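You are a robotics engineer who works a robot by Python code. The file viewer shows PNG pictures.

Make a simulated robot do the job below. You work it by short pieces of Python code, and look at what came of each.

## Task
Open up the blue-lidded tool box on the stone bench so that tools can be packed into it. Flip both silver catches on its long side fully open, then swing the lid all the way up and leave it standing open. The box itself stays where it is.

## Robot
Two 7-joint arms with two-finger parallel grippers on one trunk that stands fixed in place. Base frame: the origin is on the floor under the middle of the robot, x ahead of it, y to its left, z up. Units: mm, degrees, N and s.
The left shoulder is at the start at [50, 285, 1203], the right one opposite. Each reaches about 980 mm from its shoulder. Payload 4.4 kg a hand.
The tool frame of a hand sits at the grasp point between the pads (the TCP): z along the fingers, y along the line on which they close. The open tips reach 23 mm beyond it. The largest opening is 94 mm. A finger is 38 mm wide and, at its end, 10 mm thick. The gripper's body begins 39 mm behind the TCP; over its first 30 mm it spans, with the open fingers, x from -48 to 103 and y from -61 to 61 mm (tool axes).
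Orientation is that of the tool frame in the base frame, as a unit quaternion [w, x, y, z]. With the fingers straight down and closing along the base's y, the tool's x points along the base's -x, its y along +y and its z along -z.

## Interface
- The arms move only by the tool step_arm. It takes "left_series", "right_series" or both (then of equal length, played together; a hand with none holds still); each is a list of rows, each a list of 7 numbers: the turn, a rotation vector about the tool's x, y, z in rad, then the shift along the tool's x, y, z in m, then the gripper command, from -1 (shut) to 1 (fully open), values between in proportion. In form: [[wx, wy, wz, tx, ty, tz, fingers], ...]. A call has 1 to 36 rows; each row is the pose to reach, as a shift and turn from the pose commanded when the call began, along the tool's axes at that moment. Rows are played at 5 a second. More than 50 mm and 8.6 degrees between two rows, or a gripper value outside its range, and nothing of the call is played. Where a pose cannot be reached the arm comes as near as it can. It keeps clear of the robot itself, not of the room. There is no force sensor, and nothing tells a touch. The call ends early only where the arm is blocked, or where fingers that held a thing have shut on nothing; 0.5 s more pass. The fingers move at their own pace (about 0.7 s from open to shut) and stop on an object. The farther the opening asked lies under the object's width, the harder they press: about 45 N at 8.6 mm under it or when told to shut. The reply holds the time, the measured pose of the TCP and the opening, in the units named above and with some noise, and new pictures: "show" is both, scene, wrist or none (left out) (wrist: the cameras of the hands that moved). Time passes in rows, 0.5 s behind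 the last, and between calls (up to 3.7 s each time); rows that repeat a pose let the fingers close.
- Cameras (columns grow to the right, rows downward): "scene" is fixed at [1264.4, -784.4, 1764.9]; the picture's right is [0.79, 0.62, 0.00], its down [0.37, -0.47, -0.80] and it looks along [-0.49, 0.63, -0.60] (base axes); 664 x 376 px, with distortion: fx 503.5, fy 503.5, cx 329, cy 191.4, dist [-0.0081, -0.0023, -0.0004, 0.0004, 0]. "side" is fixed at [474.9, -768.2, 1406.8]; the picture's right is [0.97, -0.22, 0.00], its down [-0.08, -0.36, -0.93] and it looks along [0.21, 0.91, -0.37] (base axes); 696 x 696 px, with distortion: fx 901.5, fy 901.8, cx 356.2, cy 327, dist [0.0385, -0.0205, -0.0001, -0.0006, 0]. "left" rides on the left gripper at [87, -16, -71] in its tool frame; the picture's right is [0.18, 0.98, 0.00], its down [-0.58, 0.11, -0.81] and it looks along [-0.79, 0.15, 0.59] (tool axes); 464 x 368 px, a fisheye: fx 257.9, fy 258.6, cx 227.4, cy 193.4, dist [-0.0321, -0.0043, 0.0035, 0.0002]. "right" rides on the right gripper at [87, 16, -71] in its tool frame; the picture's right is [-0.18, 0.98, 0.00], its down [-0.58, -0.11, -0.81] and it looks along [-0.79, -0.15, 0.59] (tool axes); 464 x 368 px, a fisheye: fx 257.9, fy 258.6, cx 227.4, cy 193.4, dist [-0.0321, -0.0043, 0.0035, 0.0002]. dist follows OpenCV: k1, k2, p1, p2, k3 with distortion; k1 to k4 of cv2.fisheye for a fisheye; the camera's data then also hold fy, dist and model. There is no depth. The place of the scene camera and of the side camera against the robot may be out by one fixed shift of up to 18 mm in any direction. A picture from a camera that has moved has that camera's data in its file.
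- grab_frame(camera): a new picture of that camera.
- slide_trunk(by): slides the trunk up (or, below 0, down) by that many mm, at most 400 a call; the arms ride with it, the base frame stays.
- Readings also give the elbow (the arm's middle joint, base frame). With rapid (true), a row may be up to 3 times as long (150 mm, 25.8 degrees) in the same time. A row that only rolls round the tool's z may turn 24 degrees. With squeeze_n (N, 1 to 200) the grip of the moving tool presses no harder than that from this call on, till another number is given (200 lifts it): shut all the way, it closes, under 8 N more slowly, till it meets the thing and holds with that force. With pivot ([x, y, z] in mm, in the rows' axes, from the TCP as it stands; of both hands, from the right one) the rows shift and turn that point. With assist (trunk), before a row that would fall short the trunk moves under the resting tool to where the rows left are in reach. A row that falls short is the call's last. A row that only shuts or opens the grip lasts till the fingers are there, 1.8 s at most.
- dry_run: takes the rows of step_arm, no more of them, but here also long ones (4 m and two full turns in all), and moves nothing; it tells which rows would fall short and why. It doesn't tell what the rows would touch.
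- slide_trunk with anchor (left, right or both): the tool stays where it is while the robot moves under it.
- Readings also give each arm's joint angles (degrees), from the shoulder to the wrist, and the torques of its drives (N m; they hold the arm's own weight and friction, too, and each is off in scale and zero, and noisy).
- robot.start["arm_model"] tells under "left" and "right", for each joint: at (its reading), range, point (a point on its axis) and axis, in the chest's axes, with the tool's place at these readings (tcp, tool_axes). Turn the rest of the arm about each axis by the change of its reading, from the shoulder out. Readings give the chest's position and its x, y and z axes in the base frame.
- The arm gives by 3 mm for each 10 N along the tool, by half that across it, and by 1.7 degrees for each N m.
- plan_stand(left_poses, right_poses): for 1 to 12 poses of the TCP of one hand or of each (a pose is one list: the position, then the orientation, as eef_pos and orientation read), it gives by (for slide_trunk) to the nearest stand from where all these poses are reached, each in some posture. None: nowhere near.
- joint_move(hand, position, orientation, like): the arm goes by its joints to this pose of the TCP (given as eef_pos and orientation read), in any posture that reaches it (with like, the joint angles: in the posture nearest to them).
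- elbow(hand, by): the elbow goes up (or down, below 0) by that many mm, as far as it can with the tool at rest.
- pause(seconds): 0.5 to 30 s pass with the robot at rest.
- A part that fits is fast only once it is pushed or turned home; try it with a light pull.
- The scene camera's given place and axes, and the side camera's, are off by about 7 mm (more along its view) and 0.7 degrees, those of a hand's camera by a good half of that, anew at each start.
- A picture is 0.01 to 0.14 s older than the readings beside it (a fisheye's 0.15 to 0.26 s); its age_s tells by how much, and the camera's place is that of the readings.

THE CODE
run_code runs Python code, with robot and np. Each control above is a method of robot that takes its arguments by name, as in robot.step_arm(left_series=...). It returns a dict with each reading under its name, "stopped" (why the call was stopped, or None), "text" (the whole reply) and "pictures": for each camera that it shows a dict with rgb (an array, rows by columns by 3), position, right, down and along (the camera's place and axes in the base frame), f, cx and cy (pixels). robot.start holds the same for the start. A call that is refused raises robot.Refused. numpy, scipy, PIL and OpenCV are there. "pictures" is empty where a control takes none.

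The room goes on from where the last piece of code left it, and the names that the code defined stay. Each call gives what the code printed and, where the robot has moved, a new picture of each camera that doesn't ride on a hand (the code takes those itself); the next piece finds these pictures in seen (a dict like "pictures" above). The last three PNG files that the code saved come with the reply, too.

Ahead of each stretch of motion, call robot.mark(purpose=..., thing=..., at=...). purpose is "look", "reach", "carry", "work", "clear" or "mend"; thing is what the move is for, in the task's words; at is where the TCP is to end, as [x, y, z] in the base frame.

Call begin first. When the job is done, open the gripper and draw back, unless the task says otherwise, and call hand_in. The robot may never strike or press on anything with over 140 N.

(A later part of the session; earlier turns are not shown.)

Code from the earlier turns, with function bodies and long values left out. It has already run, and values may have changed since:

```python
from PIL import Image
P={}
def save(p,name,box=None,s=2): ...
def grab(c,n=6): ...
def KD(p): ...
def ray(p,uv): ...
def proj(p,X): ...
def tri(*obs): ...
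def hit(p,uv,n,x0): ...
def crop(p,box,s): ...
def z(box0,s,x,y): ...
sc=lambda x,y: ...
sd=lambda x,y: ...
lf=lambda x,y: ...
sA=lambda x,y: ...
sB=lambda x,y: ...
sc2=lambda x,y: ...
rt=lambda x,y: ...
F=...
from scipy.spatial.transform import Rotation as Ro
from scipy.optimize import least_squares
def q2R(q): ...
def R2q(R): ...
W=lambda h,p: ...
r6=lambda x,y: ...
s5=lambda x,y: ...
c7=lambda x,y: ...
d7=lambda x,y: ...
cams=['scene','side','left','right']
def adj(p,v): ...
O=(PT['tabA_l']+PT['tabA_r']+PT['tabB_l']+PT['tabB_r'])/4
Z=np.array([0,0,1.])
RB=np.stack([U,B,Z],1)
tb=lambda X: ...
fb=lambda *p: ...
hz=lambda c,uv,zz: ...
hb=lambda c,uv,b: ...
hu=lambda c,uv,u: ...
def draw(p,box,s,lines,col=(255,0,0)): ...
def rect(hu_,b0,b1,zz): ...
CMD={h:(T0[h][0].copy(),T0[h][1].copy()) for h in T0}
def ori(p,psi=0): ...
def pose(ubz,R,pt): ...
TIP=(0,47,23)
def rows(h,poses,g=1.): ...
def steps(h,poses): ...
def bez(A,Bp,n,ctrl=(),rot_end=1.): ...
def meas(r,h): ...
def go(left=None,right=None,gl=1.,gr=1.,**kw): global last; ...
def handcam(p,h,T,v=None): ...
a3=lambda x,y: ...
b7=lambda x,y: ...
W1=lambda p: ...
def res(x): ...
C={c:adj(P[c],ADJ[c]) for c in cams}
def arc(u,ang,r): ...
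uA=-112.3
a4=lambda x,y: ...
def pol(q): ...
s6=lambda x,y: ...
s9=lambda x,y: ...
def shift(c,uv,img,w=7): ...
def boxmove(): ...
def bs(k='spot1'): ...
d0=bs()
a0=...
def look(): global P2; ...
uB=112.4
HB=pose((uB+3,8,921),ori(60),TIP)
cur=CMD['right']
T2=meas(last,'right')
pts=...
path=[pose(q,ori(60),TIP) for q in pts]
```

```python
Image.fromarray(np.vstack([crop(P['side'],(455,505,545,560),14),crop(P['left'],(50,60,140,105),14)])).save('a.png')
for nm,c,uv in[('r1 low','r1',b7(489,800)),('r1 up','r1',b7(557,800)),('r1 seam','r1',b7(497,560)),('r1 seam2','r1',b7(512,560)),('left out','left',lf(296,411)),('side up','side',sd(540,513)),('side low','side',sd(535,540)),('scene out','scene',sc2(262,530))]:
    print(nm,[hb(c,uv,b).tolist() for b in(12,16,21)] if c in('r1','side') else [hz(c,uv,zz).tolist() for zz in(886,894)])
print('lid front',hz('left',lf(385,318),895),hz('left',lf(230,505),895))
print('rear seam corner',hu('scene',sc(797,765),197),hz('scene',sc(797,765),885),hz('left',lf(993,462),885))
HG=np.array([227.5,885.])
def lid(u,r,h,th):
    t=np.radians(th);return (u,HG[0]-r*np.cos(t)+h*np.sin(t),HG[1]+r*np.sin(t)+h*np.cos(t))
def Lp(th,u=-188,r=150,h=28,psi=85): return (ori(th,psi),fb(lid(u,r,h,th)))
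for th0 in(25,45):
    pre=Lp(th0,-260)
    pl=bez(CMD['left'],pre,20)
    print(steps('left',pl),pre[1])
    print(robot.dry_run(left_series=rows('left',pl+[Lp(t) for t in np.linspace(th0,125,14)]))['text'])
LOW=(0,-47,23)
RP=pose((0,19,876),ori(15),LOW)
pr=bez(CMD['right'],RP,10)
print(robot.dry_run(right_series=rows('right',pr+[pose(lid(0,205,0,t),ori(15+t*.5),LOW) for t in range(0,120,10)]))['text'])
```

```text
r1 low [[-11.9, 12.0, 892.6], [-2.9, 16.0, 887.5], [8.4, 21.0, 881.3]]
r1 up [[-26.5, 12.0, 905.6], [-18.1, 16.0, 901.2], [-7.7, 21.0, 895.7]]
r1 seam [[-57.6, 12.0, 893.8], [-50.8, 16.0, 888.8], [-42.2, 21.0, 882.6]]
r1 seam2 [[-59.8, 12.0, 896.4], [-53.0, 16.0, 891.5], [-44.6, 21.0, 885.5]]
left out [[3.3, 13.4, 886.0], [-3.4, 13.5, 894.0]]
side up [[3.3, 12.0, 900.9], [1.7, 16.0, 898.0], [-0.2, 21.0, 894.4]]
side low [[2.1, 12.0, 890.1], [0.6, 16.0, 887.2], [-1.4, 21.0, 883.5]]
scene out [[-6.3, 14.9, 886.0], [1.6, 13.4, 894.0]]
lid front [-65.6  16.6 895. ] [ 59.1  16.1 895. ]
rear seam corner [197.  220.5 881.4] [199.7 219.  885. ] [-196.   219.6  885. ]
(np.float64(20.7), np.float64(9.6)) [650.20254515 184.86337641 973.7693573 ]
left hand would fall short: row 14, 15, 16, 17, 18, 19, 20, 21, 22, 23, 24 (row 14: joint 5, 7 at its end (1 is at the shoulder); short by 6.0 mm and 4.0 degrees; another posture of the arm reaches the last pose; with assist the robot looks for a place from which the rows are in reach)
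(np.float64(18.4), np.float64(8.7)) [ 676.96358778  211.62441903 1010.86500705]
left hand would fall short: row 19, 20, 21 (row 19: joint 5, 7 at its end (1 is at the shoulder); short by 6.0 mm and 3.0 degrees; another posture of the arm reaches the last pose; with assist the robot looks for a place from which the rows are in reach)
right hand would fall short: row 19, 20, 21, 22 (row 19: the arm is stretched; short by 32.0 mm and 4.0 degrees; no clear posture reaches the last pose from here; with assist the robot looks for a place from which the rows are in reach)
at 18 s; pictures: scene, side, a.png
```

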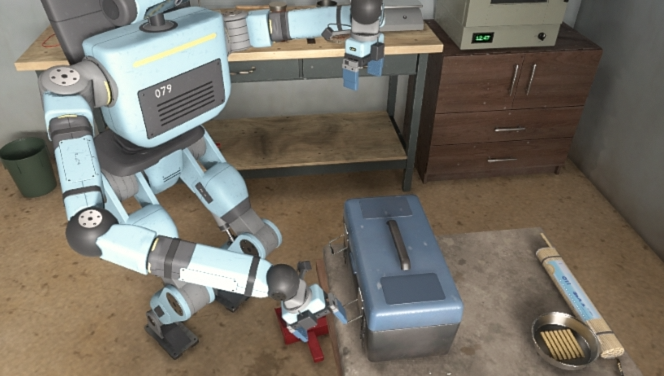

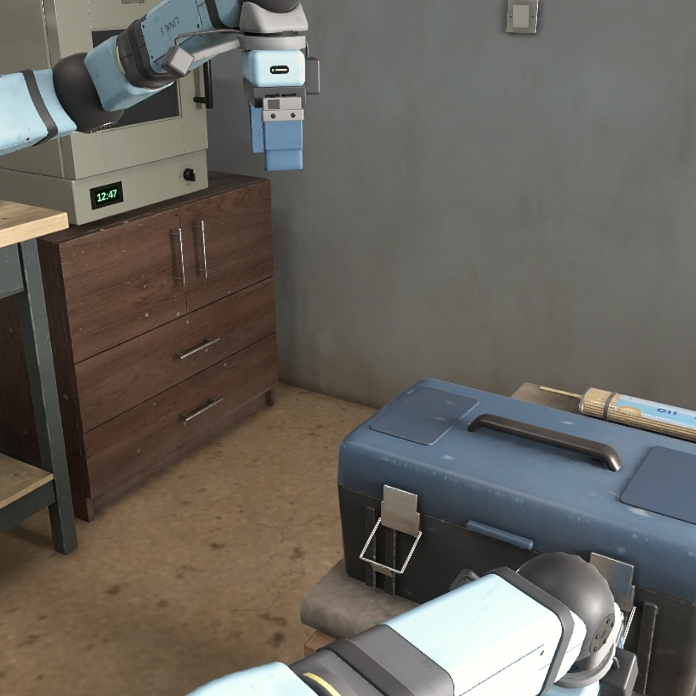

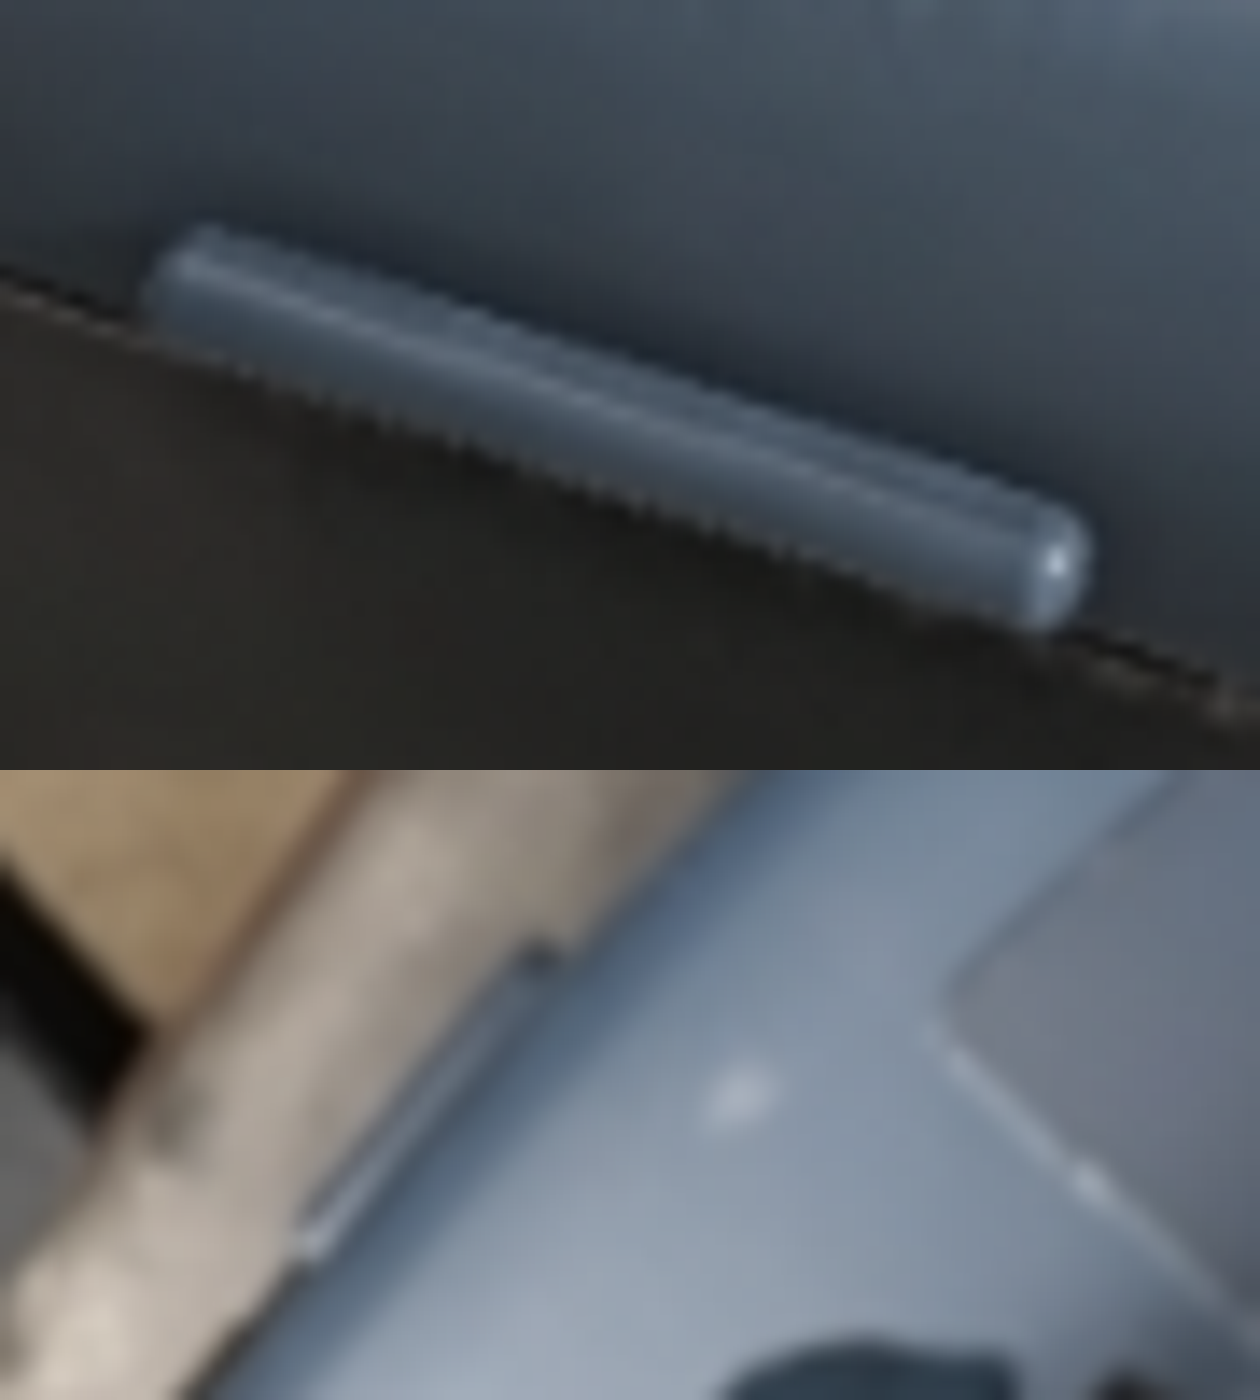

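```python
HG=np.array([229.,885.])
def Lp(th,back=0,psi=45,lag=0,h=28):
    R=ori(th-lag,psi);return (R,fb(lid(-186,190,h,th))-back*R[:,2])
for psi in(35,45):
  for th0 in(22,32,42):
    pre=Lp(th0,70,psi)
    pl=bez(CMD['left'],pre,20)
    print(psi,th0,steps('left',pl),pre[1].round(),robot.dry_run(left_series=rows('left',pl+[Lp(t,0,psi) for t in np.linspace(th0,125,14)]))['text'])
```

```text
35 22 (np.float64(19.8), np.float64(7.2)) [ 608.   95. 1004.] left hand would fall short: row 28, 29, 30, 31, 32, 33, 34 (row 28: joint 7 at its end (1 is at the shoulder); short by 13.0 mm and 4.0 degrees; no clear posture reaches the last pose from here; it does with the tool turned by [5.0, -20.0, 22.0] degrees about the base axes; with assist the robot looks for a place from which the rows are in reach)
35 32 (np.float64(16.9), np.float64(6.6)) [ 625.  112. 1040.] left hand would fall short: row 27, 28, 29, 30, 31, 32, 33, 34 (row 27: joint 7 at its end (1 is at the shoulder); short by 6.0 mm and 2.0 degrees; no clear posture reaches the last pose from here; it does with the tool turned by [5.0, -20.0, 22.0] degrees about the base axes; with assist the robot looks for a place from which the rows are in reach)
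35 42 (np.float64(14.4), np.float64(6.1)) [ 646.  133. 1071.] left hand would fall short: row 27, 28, 29, 30, 31, 32, 33, 34 (row 27: joint 7 at its end (1 is at the shoulder); short by 22.0 mm and 7.0 degrees; no clear posture reaches the last pose from here; it does with the tool turned by [5.0, -20.0, 22.0] degrees about the base axes; with assist the robot looks for a place from which the rows are in reach)
45 22 (np.float64(19.7), np.float64(7.7)) [ 607.  107. 1001.] left hand would fall short: row 21, 28, 29, 30, 31, 32, 33, 34 (row 21: joint 3, 5 at its end (1 is at the shoulder); short by 58.0 mm and 1.0 degrees; another posture of the arm reaches the last pose; with assist the robot looks for a place from which the rows are in reach)
45 32 (np.float64(16.8), np.float64(7.1)) [ 623.  123. 1036.] left hand would fall short: row 28, 29, 30, 31, 32, 33, 34 (row 28: joint 7 at its end (1 is at the shoulder); short by 23.0 mm and 7.0 degrees; another posture of the arm reaches the last pose; with assist the robot looks for a place from which the rows are in reach)
45 42 (np.float64(14.5), np.float64(6.6)) [ 644.  144. 1066.] left hand would fall short: row 27, 28, 29, 30, 31, 32, 33, 34 (row 27: joint 7 at its end (1 is at the shoulder); short by 17.0 mm and 5.0 degrees; another posture of the arm reaches the last pose; with assist the robot looks for a place from which the rows are in reach)
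at 18 s; pictures: scene, side
```

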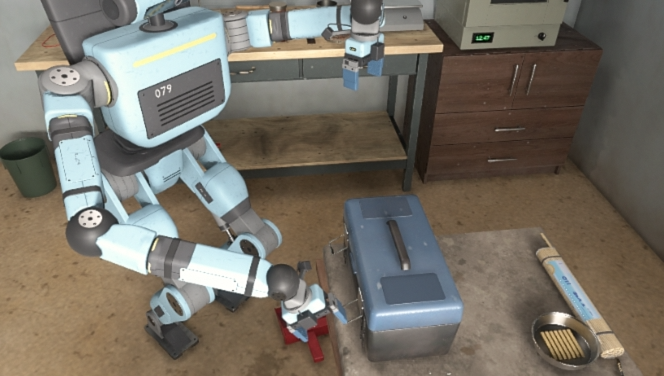

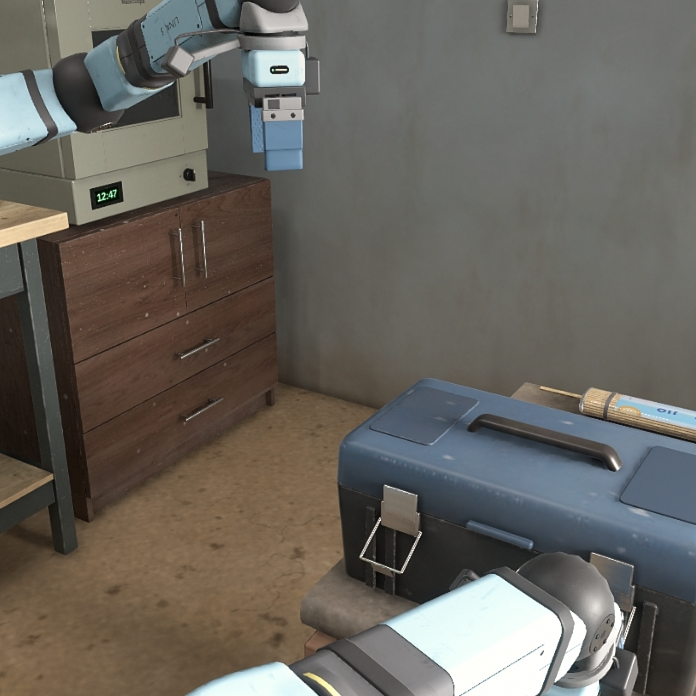

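```python
AM=robot.start['arm_model'];CH=np.array(last['chest position'])
def fk(h,q):
    m=AM[h];R=np.eye(3);t=np.zeros(3);pts=[]
    for i in range(7):
        a=np.array(m['axis'][i]);a=a/np.linalg.norm(a);p=np.array(m['point'][i]);pts.append(R@p+t+CH)
        Ri=Ro.from_rotvec(a*np.radians(q[i]-m['at'][i])).as_matrix();t=R@(p-Ri@p)+t;R=R@Ri
    return R@np.array(m['tool_axes']).T,R@np.array(m['tcp'])+t+CH,pts
print(fk('right',last['right_joint angles'])[1],last['right_eef_pos'],CH)
def track(h,q,poses):
    out=[];q=np.array(q,float)
    for R,p in poses:
        q0=q.copy()
        def f(q):
            Rr,pp,_=fk(h,q);return np.r_[pp-p,200*Ro.from_matrix(R.T@Rr).as_rotvec(),0.02*(q-q0)*[2,2,2,1,1,1,1]]
        q=least_squares(f,q0).x;out.append(q)
    return np.array(out)
FL=np.diag([-1.,-1,1])
def Lp(th,back=0,psi=45,lag=0,h=28):
    R=ori(th-lag,psi)@FL;return (R,fb(lid(-186,190,h,th))-back*R[:,2])
for psi in(45,60):
  for th0 in(25,40):
    pre=Lp(th0,70,psi)
    pl=bez(CMD['left'],pre,24)
    ps=pl+[Lp(t,0,psi) for t in np.linspace(th0,120,12)]
    print(psi,th0,steps('left',pl),pre[1].round(),robot.dry_run(left_series=rows('left',ps))['text'])
    print(track('left',last['left_joint angles'],ps)[[5,10,14,18,23,24,27,30,33,35]].round())
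```

```text
[ 792.22048361 -210.21643462  833.40128275] [792.7, -211.0, 833.0] [  -1.     1.1 1204.4]
45 25 (np.float64(15.7), np.float64(7.6)) [ 611.  111. 1012.] every row is in reach
[[  94.   40.  -73.  100.  -86.   96. -105.]
 [  87.   45.  -76.  112. -106.   72.  -71.]
 [  78.   44.  -80.  119. -141.   64.  -32.]
 [  70.   39.  -83.  119. -171.   71.   -0.]
 [  66.   35.  -85.  117. -184.   79.   14.]
 [  66.   32.  -85.  105. -183.   70.   14.]
 [  73.   37.  -77.  101. -149.   60.   11.]
 [  77.   39.  -72.   85. -112.   53.   -4.]
 [  77.   34.  -68.   59.  -78.   60.  -24.]
 [  79.   24.  -65.   30.  -63.   73.  -36.]]
45 40 (np.float64(12.4), np.float64(7.7)) [ 639.  139. 1060.] every row is in reach
[[  95.   39.  -73.   97.  -84.   98. -104.]
 [  89.   45.  -75.  107.  -98.   75.  -72.]
 [  83.   46.  -77.  114. -123.   63.  -34.]
 [  76.   43.  -79.  116. -150.   66.   -0.]
 [  73.   40.  -81.  116. -162.   72.   16.]
 [  72.   35.  -82.  104. -164.   64.   15.]
 [  77.   39.  -77.   95. -133.   55.    7.]
 [  78.   38.  -73.   79. -101.   52.   -9.]
 [  78.   33.  -69.   55.  -74.   61.  -26.]
 [  79.   24.  -67.   30.  -61.   72.  -36.]]
60 25 (np.float64(15.7), np.float64(7.2)) [ 613.  128. 1005.] left hand would fall short: row 19, 20, 21, 22, 23, 24, 25, 26, 27 (row 19: joint 5 at its end (1 is at the shoulder); short by 3.0 mm and 2.0 degrees; another posture of the arm reaches the last pose; with assist the robot looks for a place from which the rows are in reach)
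[[  94.   40.  -73.   99.  -84.   95. -107.]
 [  86.   47.  -75.  111.  -99.   66.  -80.]
 [  76.   49.  -78.  118. -134.   49.  -41.]
 [  65.   46.  -80.  120. -172.   51.   -4.]
 [  60.   42.  -80.  118. -190.   57.   14.]
 [  62.   36.  -80.  106. -189.   51.   13.]
 [  69.   41.  -75.  102. -154.   42.   11.]
 [  73.   42.  -72.   87. -111.   36.   -6.]
 [  73.   37.  -67.   65.  -71.   44.  -28.]
 [  73.   30.  -64.   43.  -54.   56.  -36.]]
60 40 (np.float64(12.7), np.float64(7.5)) [ 639.  155. 1051.] left hand would fall short: row 25 (row 25: joint 5 at its end (1 is at the shoulder); short by 65.0 mm and 1.0 degrees; another posture of the arm reaches the last pose; with assist the robot looks for a place from which the rows are in reach)
[[  95.   40.  -73.   97.  -82.   97. -107.]
 [  88.   47.  -74.  106.  -91.   69.  -80.]
 [  80.   50.  -77.  114. -117.   50.  -44.]
 [  71.   49.  -77.  117. -151.   47.   -4.]
 [  67.   46.  -77.  117. -169.   51.   16.]
 [  67.   39.  -78.  105. -170.   46.   15.]
 [  72.   42.  -75.   97. -137.   38.    7.]
 [  75.   42.  -72.   82.  -98.   35.  -13.]
 [  74.   37.  -68.   62.  -66.   45.  -30.]
 [  74.   31.  -66.   43.  -53.   56.  -37.]]
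at 18 s; pictures: scene, side
```

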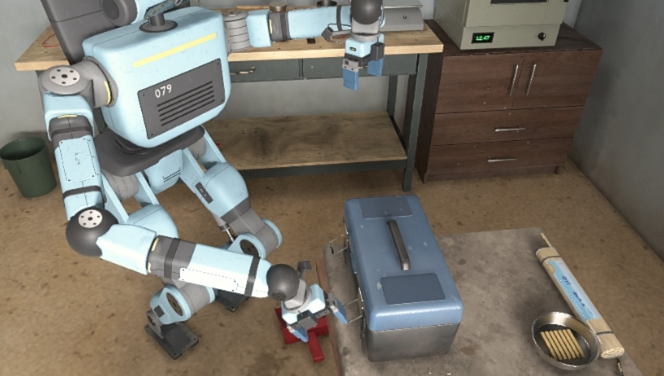

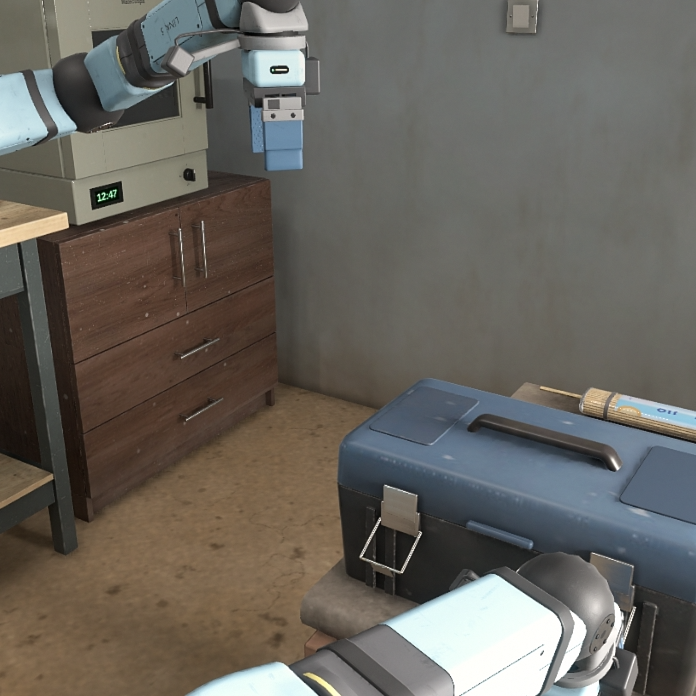

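```python
Image.fromarray(crop(P['right'],(40,10,260,230),5)).save('a.png')
Image.fromarray(crop(P2['right'],(0,0,464,368),2.5)).save('b.png')
c2=lambda x,y:z((0,0),2,x-928,y)
for nm,uv in[('foot1',c2(1240,52)),('foot2',c2(1390,151)),('foot3',c2(1171,148))]: print(nm,hit(C['right'],uv,Z,[0,0,0]).round())
for nm,uv in[('backA',c2(1060,330)),('backB',c2(1160,190)),('armfront',c2(1382,280))]: print(nm,[hit(C['right'],uv,Z,[0,0,zz]).round() for zz in(650,800,950)])
RP=pose((10,18.5,877),ori(14),LOW);cur=CMD['right']
pr=bez(cur,RP,12,[cur[1]+RB@[-5,-20,45],RP[1]+RB@[0,-70,-8]],.92)
print(steps('right',pr))
for R,p in pr: print(tb(R@np.array(TIP)+p),tb(R@np.array(LOW)+p))
lift=[pose(lid(10,208,-1,t),ori(14+t*.8),LOW) for t in (0,10,20,30,40)]
print(robot.dry_run(right_series=rows('right',pr+lift))['text'])
Q=track('right',last['right_joint angles'],pr+lift)
for i in(5,11,16): print(Q[i].round(),fk('right',Q[i])[2][3].round(),fk('right',Q[i])[2][5].round())
```

```text
foot1 [ 702. -715.    0.]
foot2 [1111. -387.   -0.]
foot3 [  928. -1024.     0.]
backA [array([ 1006., -1161.,   650.]), array([ 881., -973.,  800.]), array([ 756., -786.,  950.])]
backB [array([ 751., -719.,  650.]), array([ 679., -625.,  800.]), array([ 608., -530.,  950.])]
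armfront [array([1040., -394.,  650.]), array([ 908., -368.,  800.]), array([ 775., -342.,  950.])]
(np.float64(23.6), np.float64(6.2))
[118.8 -23.7 841.1] [ 118.8 -104.2  792.6]
[115.4 -26.9 853.1] [ 115.4 -104.9  800.6]
[106.7 -29.2 870. ] [ 106.7 -102.9  811.6]
[ 92.8 -28.7 888.5] [ 92.8 -96.7 823.5]
[ 75.7 -25.3 906.9] [ 75.7 -86.  835.2]
[ 57.5 -18.8 924. ] [ 57.5 -71.4 846.1]
[ 40.2  -9.5 939. ] [ 40.2 -53.6 856. ]
[ 25.8   2.4 951.2] [ 25.8 -33.7 864.4]
[ 16.1  15.6 960. ] [ 16.1 -13.6 870.7]
[ 11.4  28.1 965.4] [ 11.4   3.6 874.7]
[ 10.1  37.5 967.7] [ 10.1  14.8 876.5]
[ 10.   41.2 968.2] [ 10.   18.5 877. ]
every row is in reach
[  67.   36.  -85.   81. -107.   23.  -89.] [ 372. -518. 1071.] [ 661. -253.  989.]
[  61.   28.  -76.   77. -134.    8.  -71.] [ 382. -465. 1022.] [ 662. -185.  967.]
[  80.   14.  -74.   61. -105.   53.  -90.] [ 456. -366. 1140.] [ 750.  -97. 1184.]
at 18 s; pictures: scene, side, a.png, b.png
```

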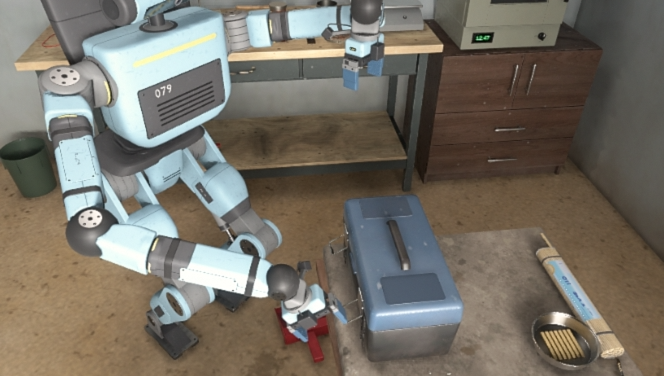

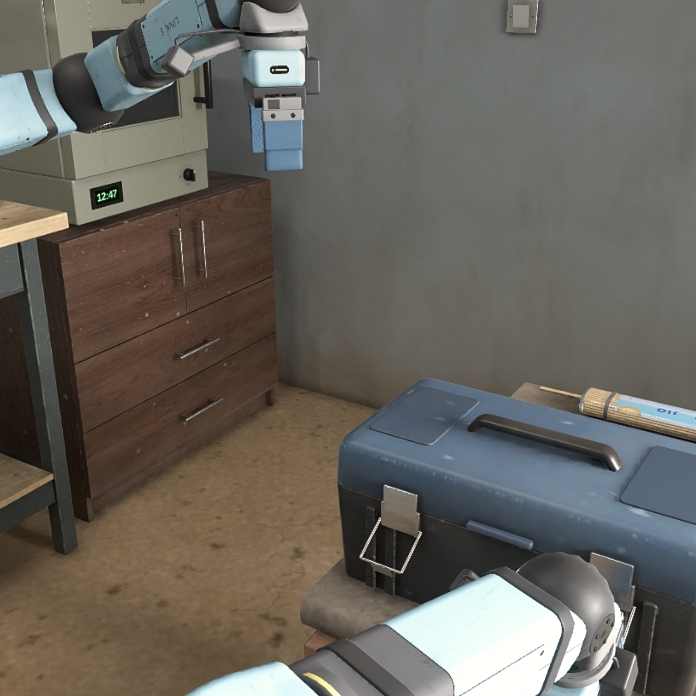

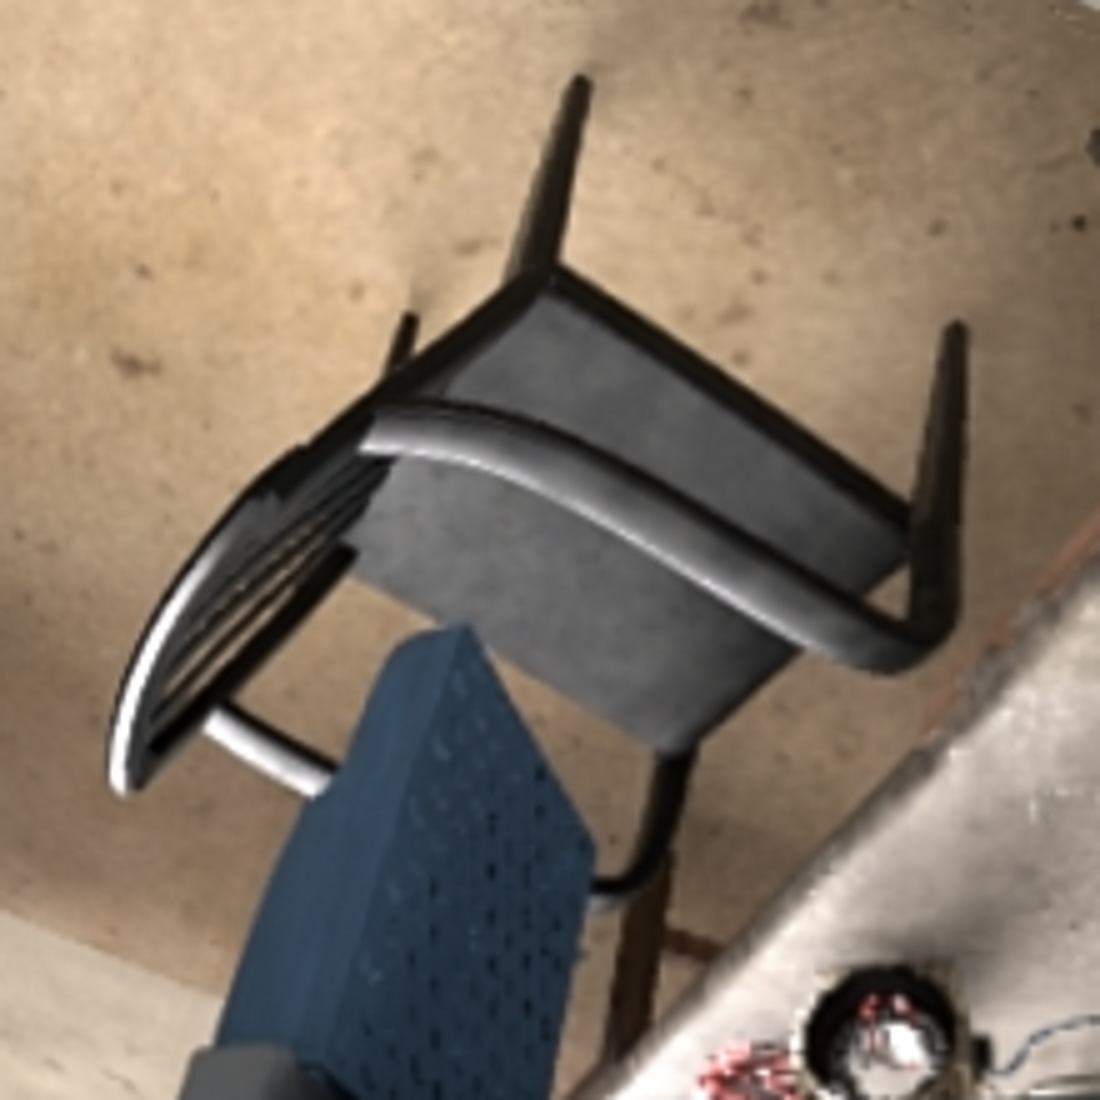

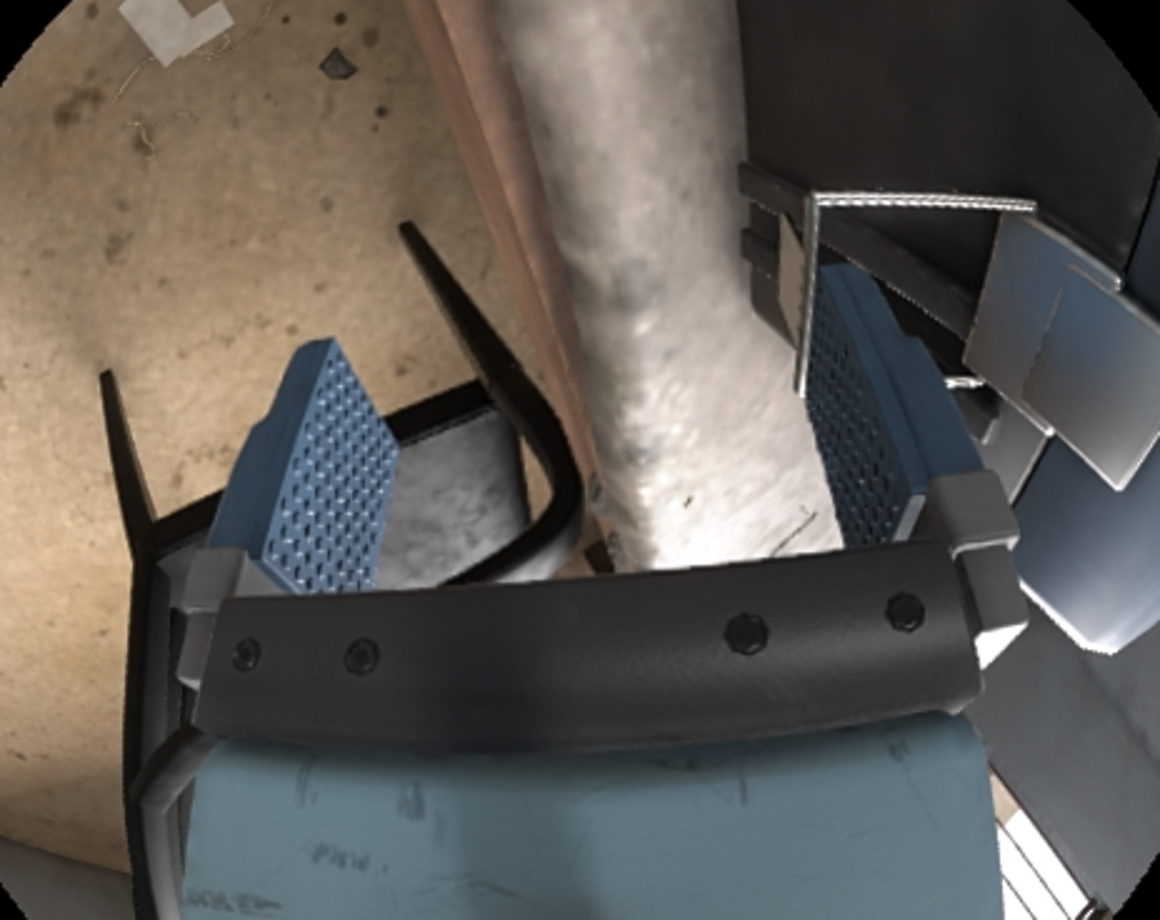

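```python
RP=pose((10,17,877),ori(20),LOW);cur=CMD['right']
pr=bez(cur,RP,11,[cur[1]+RB@[-5,-20,45],RP[1]+RB@[0,-70,-8]],.92)
print(steps('right',pr))
robot.mark(purpose='reach',thing='lid of the tool box',at=RP[1].tolist())
r=go(right=pr)
look()
T2=meas(last,'right');C['r2']=handcam(P2['right'],'right',T2)
Image.fromarray(crop(P2['right'],(60,40,260,240),6)).save('a.png')
Image.fromarray(crop(P2['left'],(30,40,130,130),10)).save('b.png')
Image.fromarray(crop(P2['scene'],(290,190,410,350),6)).save('c.png')
print(tb(T2[0]@np.array(LOW)+T2[1]))
```

```text
(np.float64(26.2), np.float64(5.9))
right stopped None err(u,b,z) [0.  0.5 1.3] rot [-0.06 -0.09 -0.14] open 93.9 
 q [61.6, 27.5, -75.5, 77.6, -125.2, 15.5, -78.7] 
 tau [25.45, 2.42, 6.03, 6.18, -0.2, -0.79, 0.2] elbow [390.7, -459.1, 1025.8] t 20.6
[ 10.2  17.6 878.3]
at 21 s; pictures: scene, side, a.png, b.png, c.png
```

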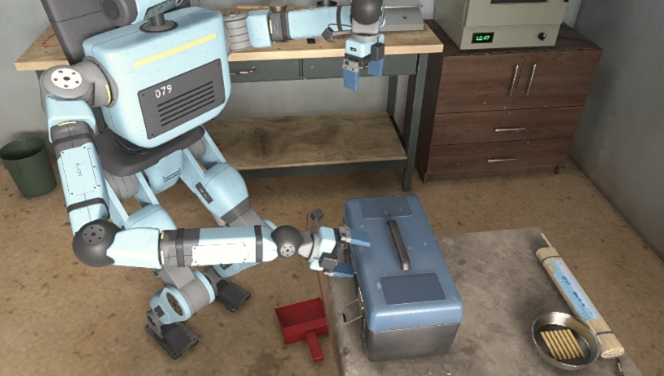

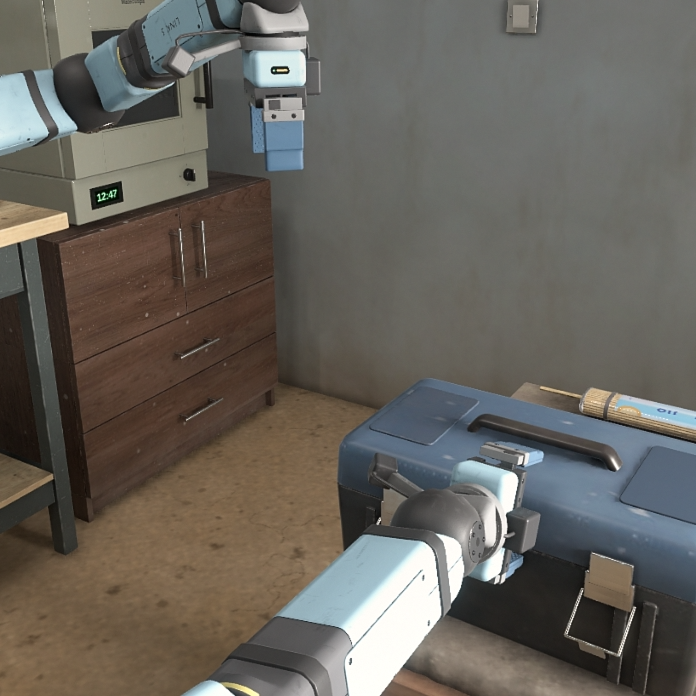

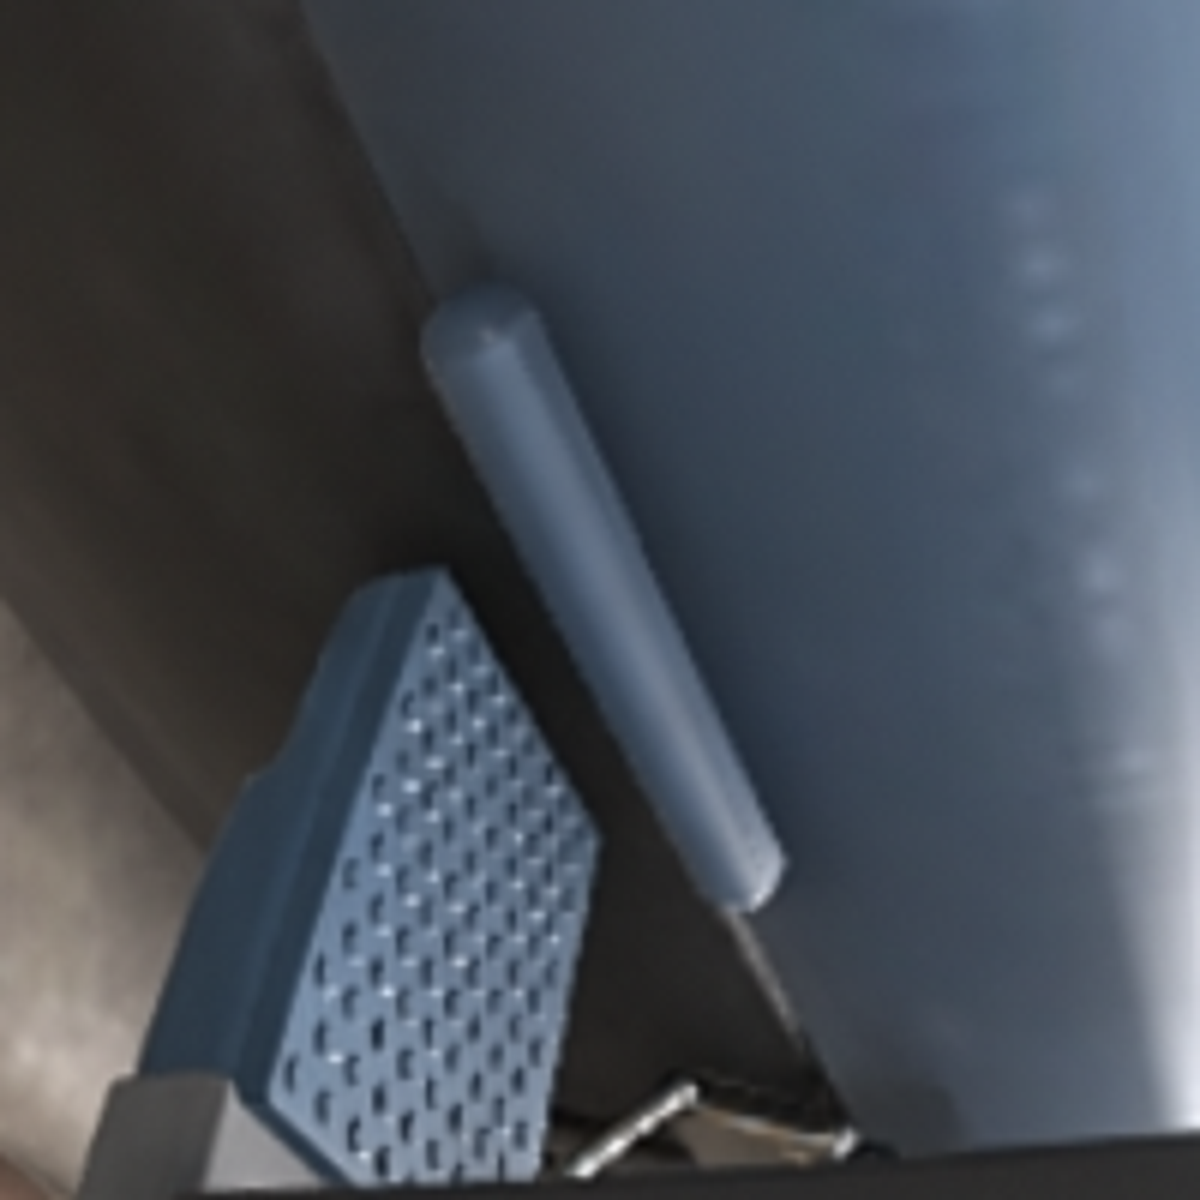

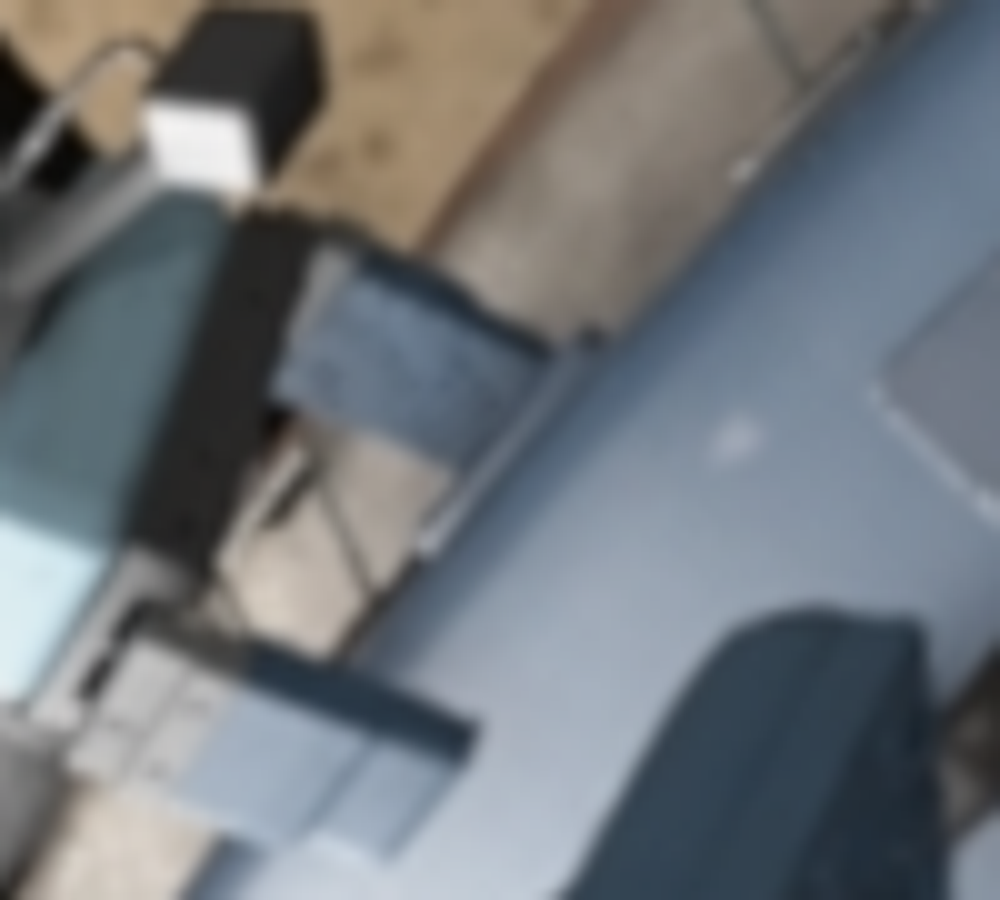

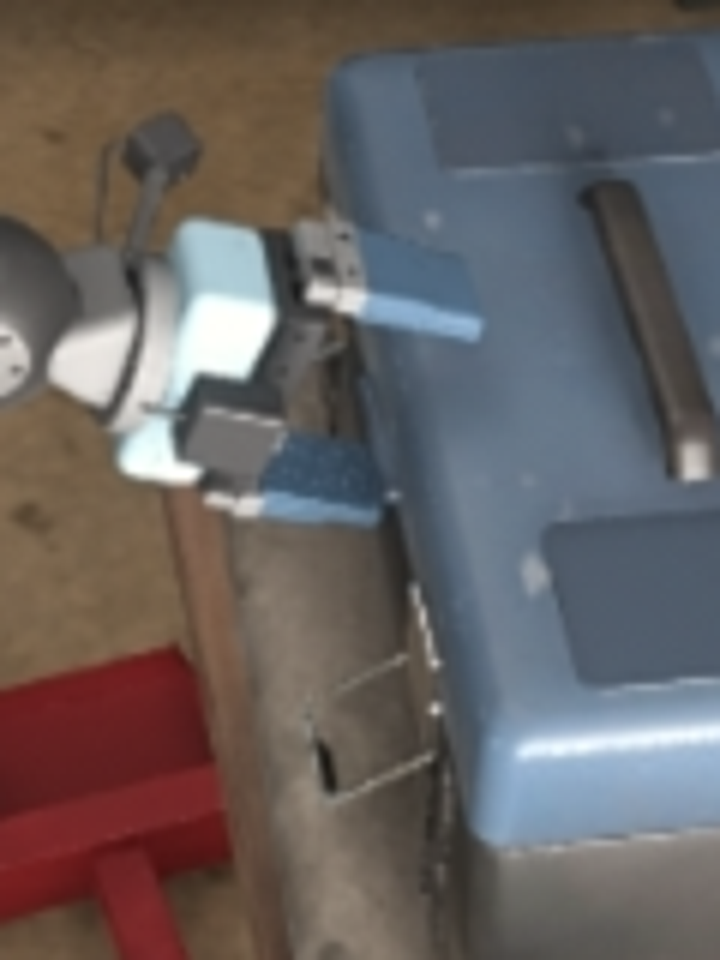

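```python
import itertools
def grid(xs,ys,zs,n=4): return np.array(list(itertools.product(np.linspace(*xs,n),np.linspace(*ys,n),np.linspace(*zs,n))))
def handpts(h):
    s=-1 if h=='left' else 1
    return np.vstack([grid((-19,19),(47,58),(-39,23)),grid((-19,19),(-58,-47),(-39,23)),grid((-28,28),(-62,62),(-90,-39),6),grid((-48,-20),(-15,15),(-75,-39)),grid((70,108),(s*16-17,s*16+17),(-100,-58)),grid((-42,42),(-42,42),(-205,-90))])
def liddist(X,th):
    q=(X-O)@RB;t=np.radians(th);db=q[:,1]-HG[0];dz=q[:,2]-HG[1]
    L=np.stack([q[:,0],-db*np.cos(t)+dz*np.sin(t),db*np.sin(t)+dz*np.cos(t)],1)
    d=np.abs(L-[0,104,28])-[204,104,28];return (np.linalg.norm(np.maximum(d,0),axis=1)+np.minimum(d.max(1),0)).min()
N=22
ths=[-1.2,0]+[40*(lambda t:t*t*(3-2*t)*.8+.2*t)(i/20) for i in range(1,21)]
def Rlift(t): return pose(lid(10,np.interp(t,[-1.2,0,4,8,13,19,26,33],[209.5,208,206,204.5,203,199,196,195]),-1,t),ori(np.interp(t,[0,13,20,40],[20,20,23,42])),LOW)
pr=[Rlift(t) for t in ths]
pre=(ori(48,45)@FL,Lp(40,75)[1])
pl=bez(CMD['left'],pre,N,[pre[1]-70*pre[0][:,2]])
print(steps('right',pr),steps('left',pl))
from scipy.spatial.distance import cdist
print([(round(t),round(liddist(handpts('left')@L[0].T+L[1],max(t,0))),round(cdist(handpts('left')@L[0].T+L[1],handpts('right')@R[0].T+R[1]).min())) for t,L,R in zip(ths+[40],pl+[Lp(40,0,45,-6)],pr+pr[-1:])])
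print(robot.dry_run(left_series=rows('left',pl+[Lp(40,35,45,-7),Lp(40,0,45,-6)]+[Lp(t) for t in range(48,121,8)]),right_series=rows('right',pr+pr[-1:]*12))['text'])
```

```text
(np.float64(11.1), np.float64(2.7)) (np.float64(14.0), np.float64(8.5))
[(-1, 285, 297), (0, 282, 290), (1, 277, 285), (2, 269, 277), (3, 259, 267), (5, 245, 254), (7, 230, 240), (9, 213, 225), (12, 195, 209), (14, 174, 194), (17, 151, 179), (20, 130, 165), (23, 112, 151), (26, 96, 140), (28, 85, 132), (31, 72, 126), (33, 59, 122), (35, 49, 120), (37, 40, 119), (38, 34, 116), (39, 30, 114), (40, 28, 113), (40, 13, 53)]
every row is in reach
at 21 s; pictures: scene, side
```

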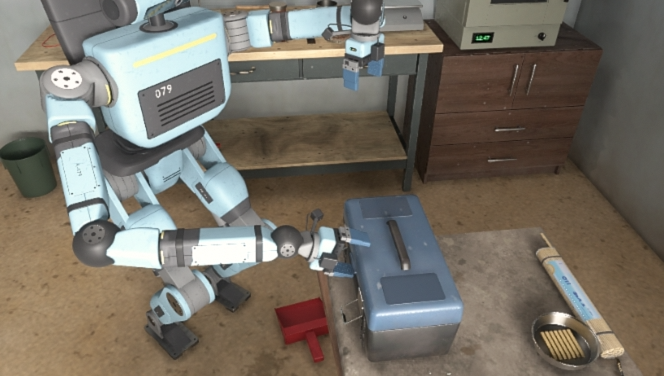

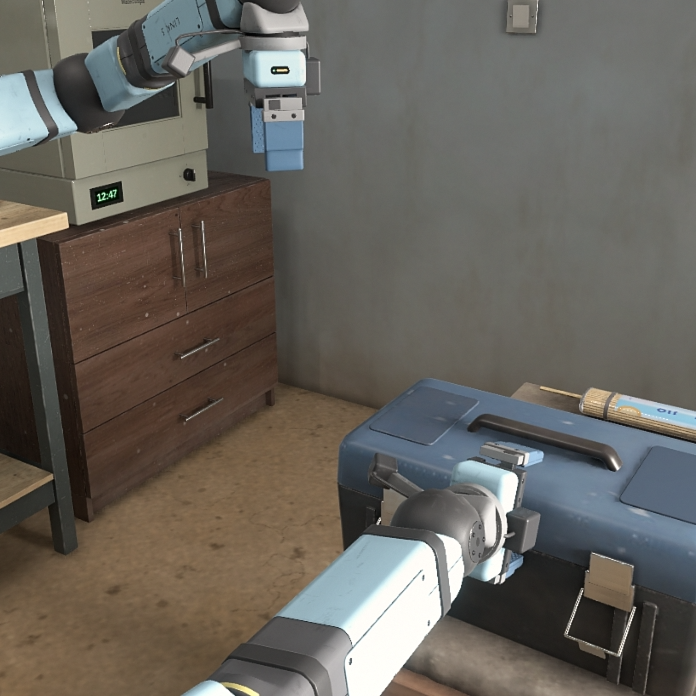

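```python
pr=[Rlift(t) for t in(-1.2,0,1.5,3.5,6)]
robot.mark(purpose='work',thing='lid of the tool box',at=pr[-1][1].tolist())
r=go(right=pr)
look()
Image.fromarray(crop(P2['right'],(0,0,300,260),4)).save('a.png')
```

```text
right stopped None err(u,b,z) [-0.6 -2.7 -1.2] rot [ 0.44 -0.1   0.01] open 93.9 
 q [63.7, 27.4, -75.1, 78.5, -124.1, 18.3, -78.3] 
 tau [27.97, 0.16, 7.38, 6.15, -0.28, -1.34, 0.07] elbow [393.9, -460.1, 1040.7] t 22.0
at 22 s; pictures: scene, side, a.png
```

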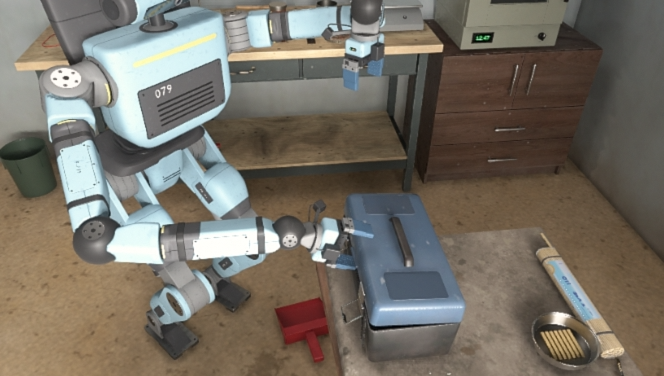

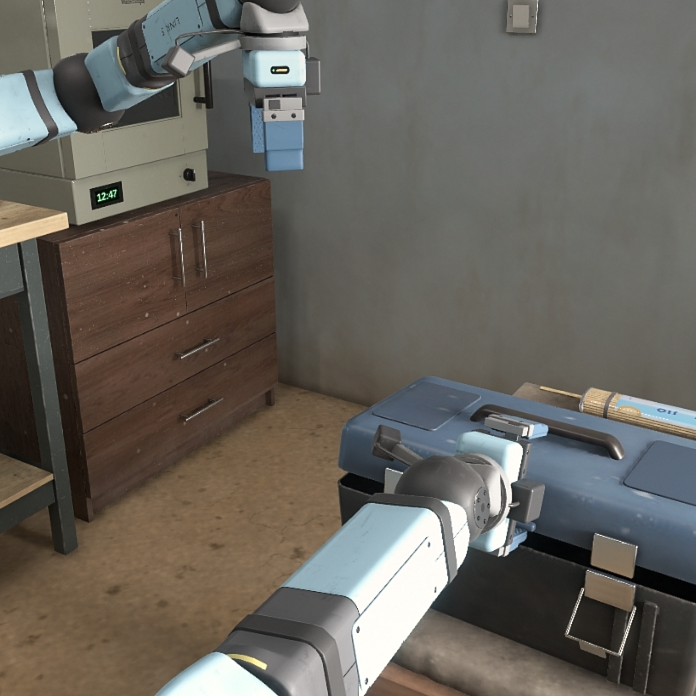

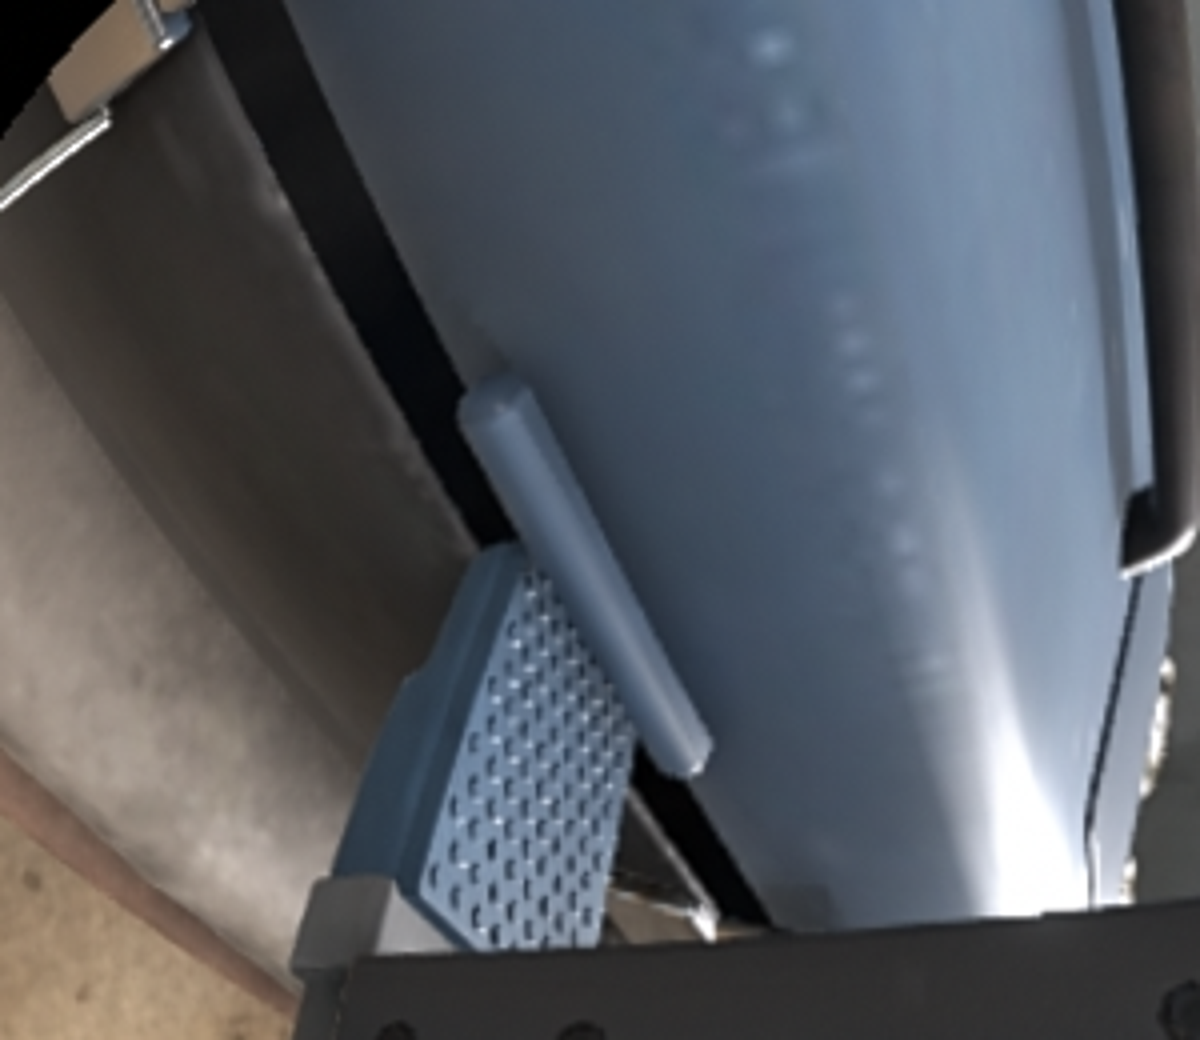

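```python
def Rlift(t): return pose(lid(10,np.interp(t,[6,20,40],[205.3,205,203.5]),-1,t),ori(np.interp(t,[6,13,20,40],[20,21,25,43])),LOW)
N=23
ths=[6+34*(lambda t:t*t*(3-2*t)*.7+.3*t)(i/N) for i in range(1,N+1)]
pr=[Rlift(t) for t in ths]
CMD['left']=meas(last,'left')
pl=bez(CMD['left'],pre,N,[pre[1]-70*pre[0][:,2]])
print(steps('right',pr),steps('left',pl))
robot.mark(purpose='work',thing='lid of the tool box',at=pr[-1][1].tolist())
r=go(left=pl,right=pr)
look()
Image.fromarray(crop(P2['right'],(0,0,464,368),2.5)).save('a.png')
Image.fromarray(crop(P2['left'],(0,0,464,368),2.5)).save('b.png')
def lidlines(th): return [[lid(u,r_,h,th) for u,r_ in[(-203,2),(-203,208),(203,208),(203,2),(-203,2)]] for h in(0,56)]
sceneC=lambda:dict(C['scene'],rgb=P2['scene']['rgb'])
Image.fromarray(draw(sceneC(),(300,110,540,376),4,lidlines(40))).save('c.png')
```

```text
(np.float64(7.9), np.float64(1.8)) (np.float64(13.3), np.float64(8.2))
left stopped None err(u,b,z) [-0.2 -1.1 -1. ] rot [0.05 0.07 0.22] open 94.0 
 q [71.8, 40.3, -77.0, 116.0, -154.9, 70.7, 16.5] 
 tau [21.99, 3.13, 9.84, 3.13, -0.65, -0.47, 0.15] elbow [366.6, 540.8, 1100.4] t 27.8
right stopped None err(u,b,z) [-1. -3.  3.] rot [ 0.58 -0.04  0.02] open 93.9 
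 q [82.5, 15.4, -79.5, 62.9, -101.9, 47.9, -87.9] 
 tau [26.89, -2.61, 5.91, 2.51, -0.09, -1.26, 0.25] elbow [456.6, -375.3, 1152.3] t 27.8
at 28 s; pictures: scene, side, a.png, b.png, c.png
```

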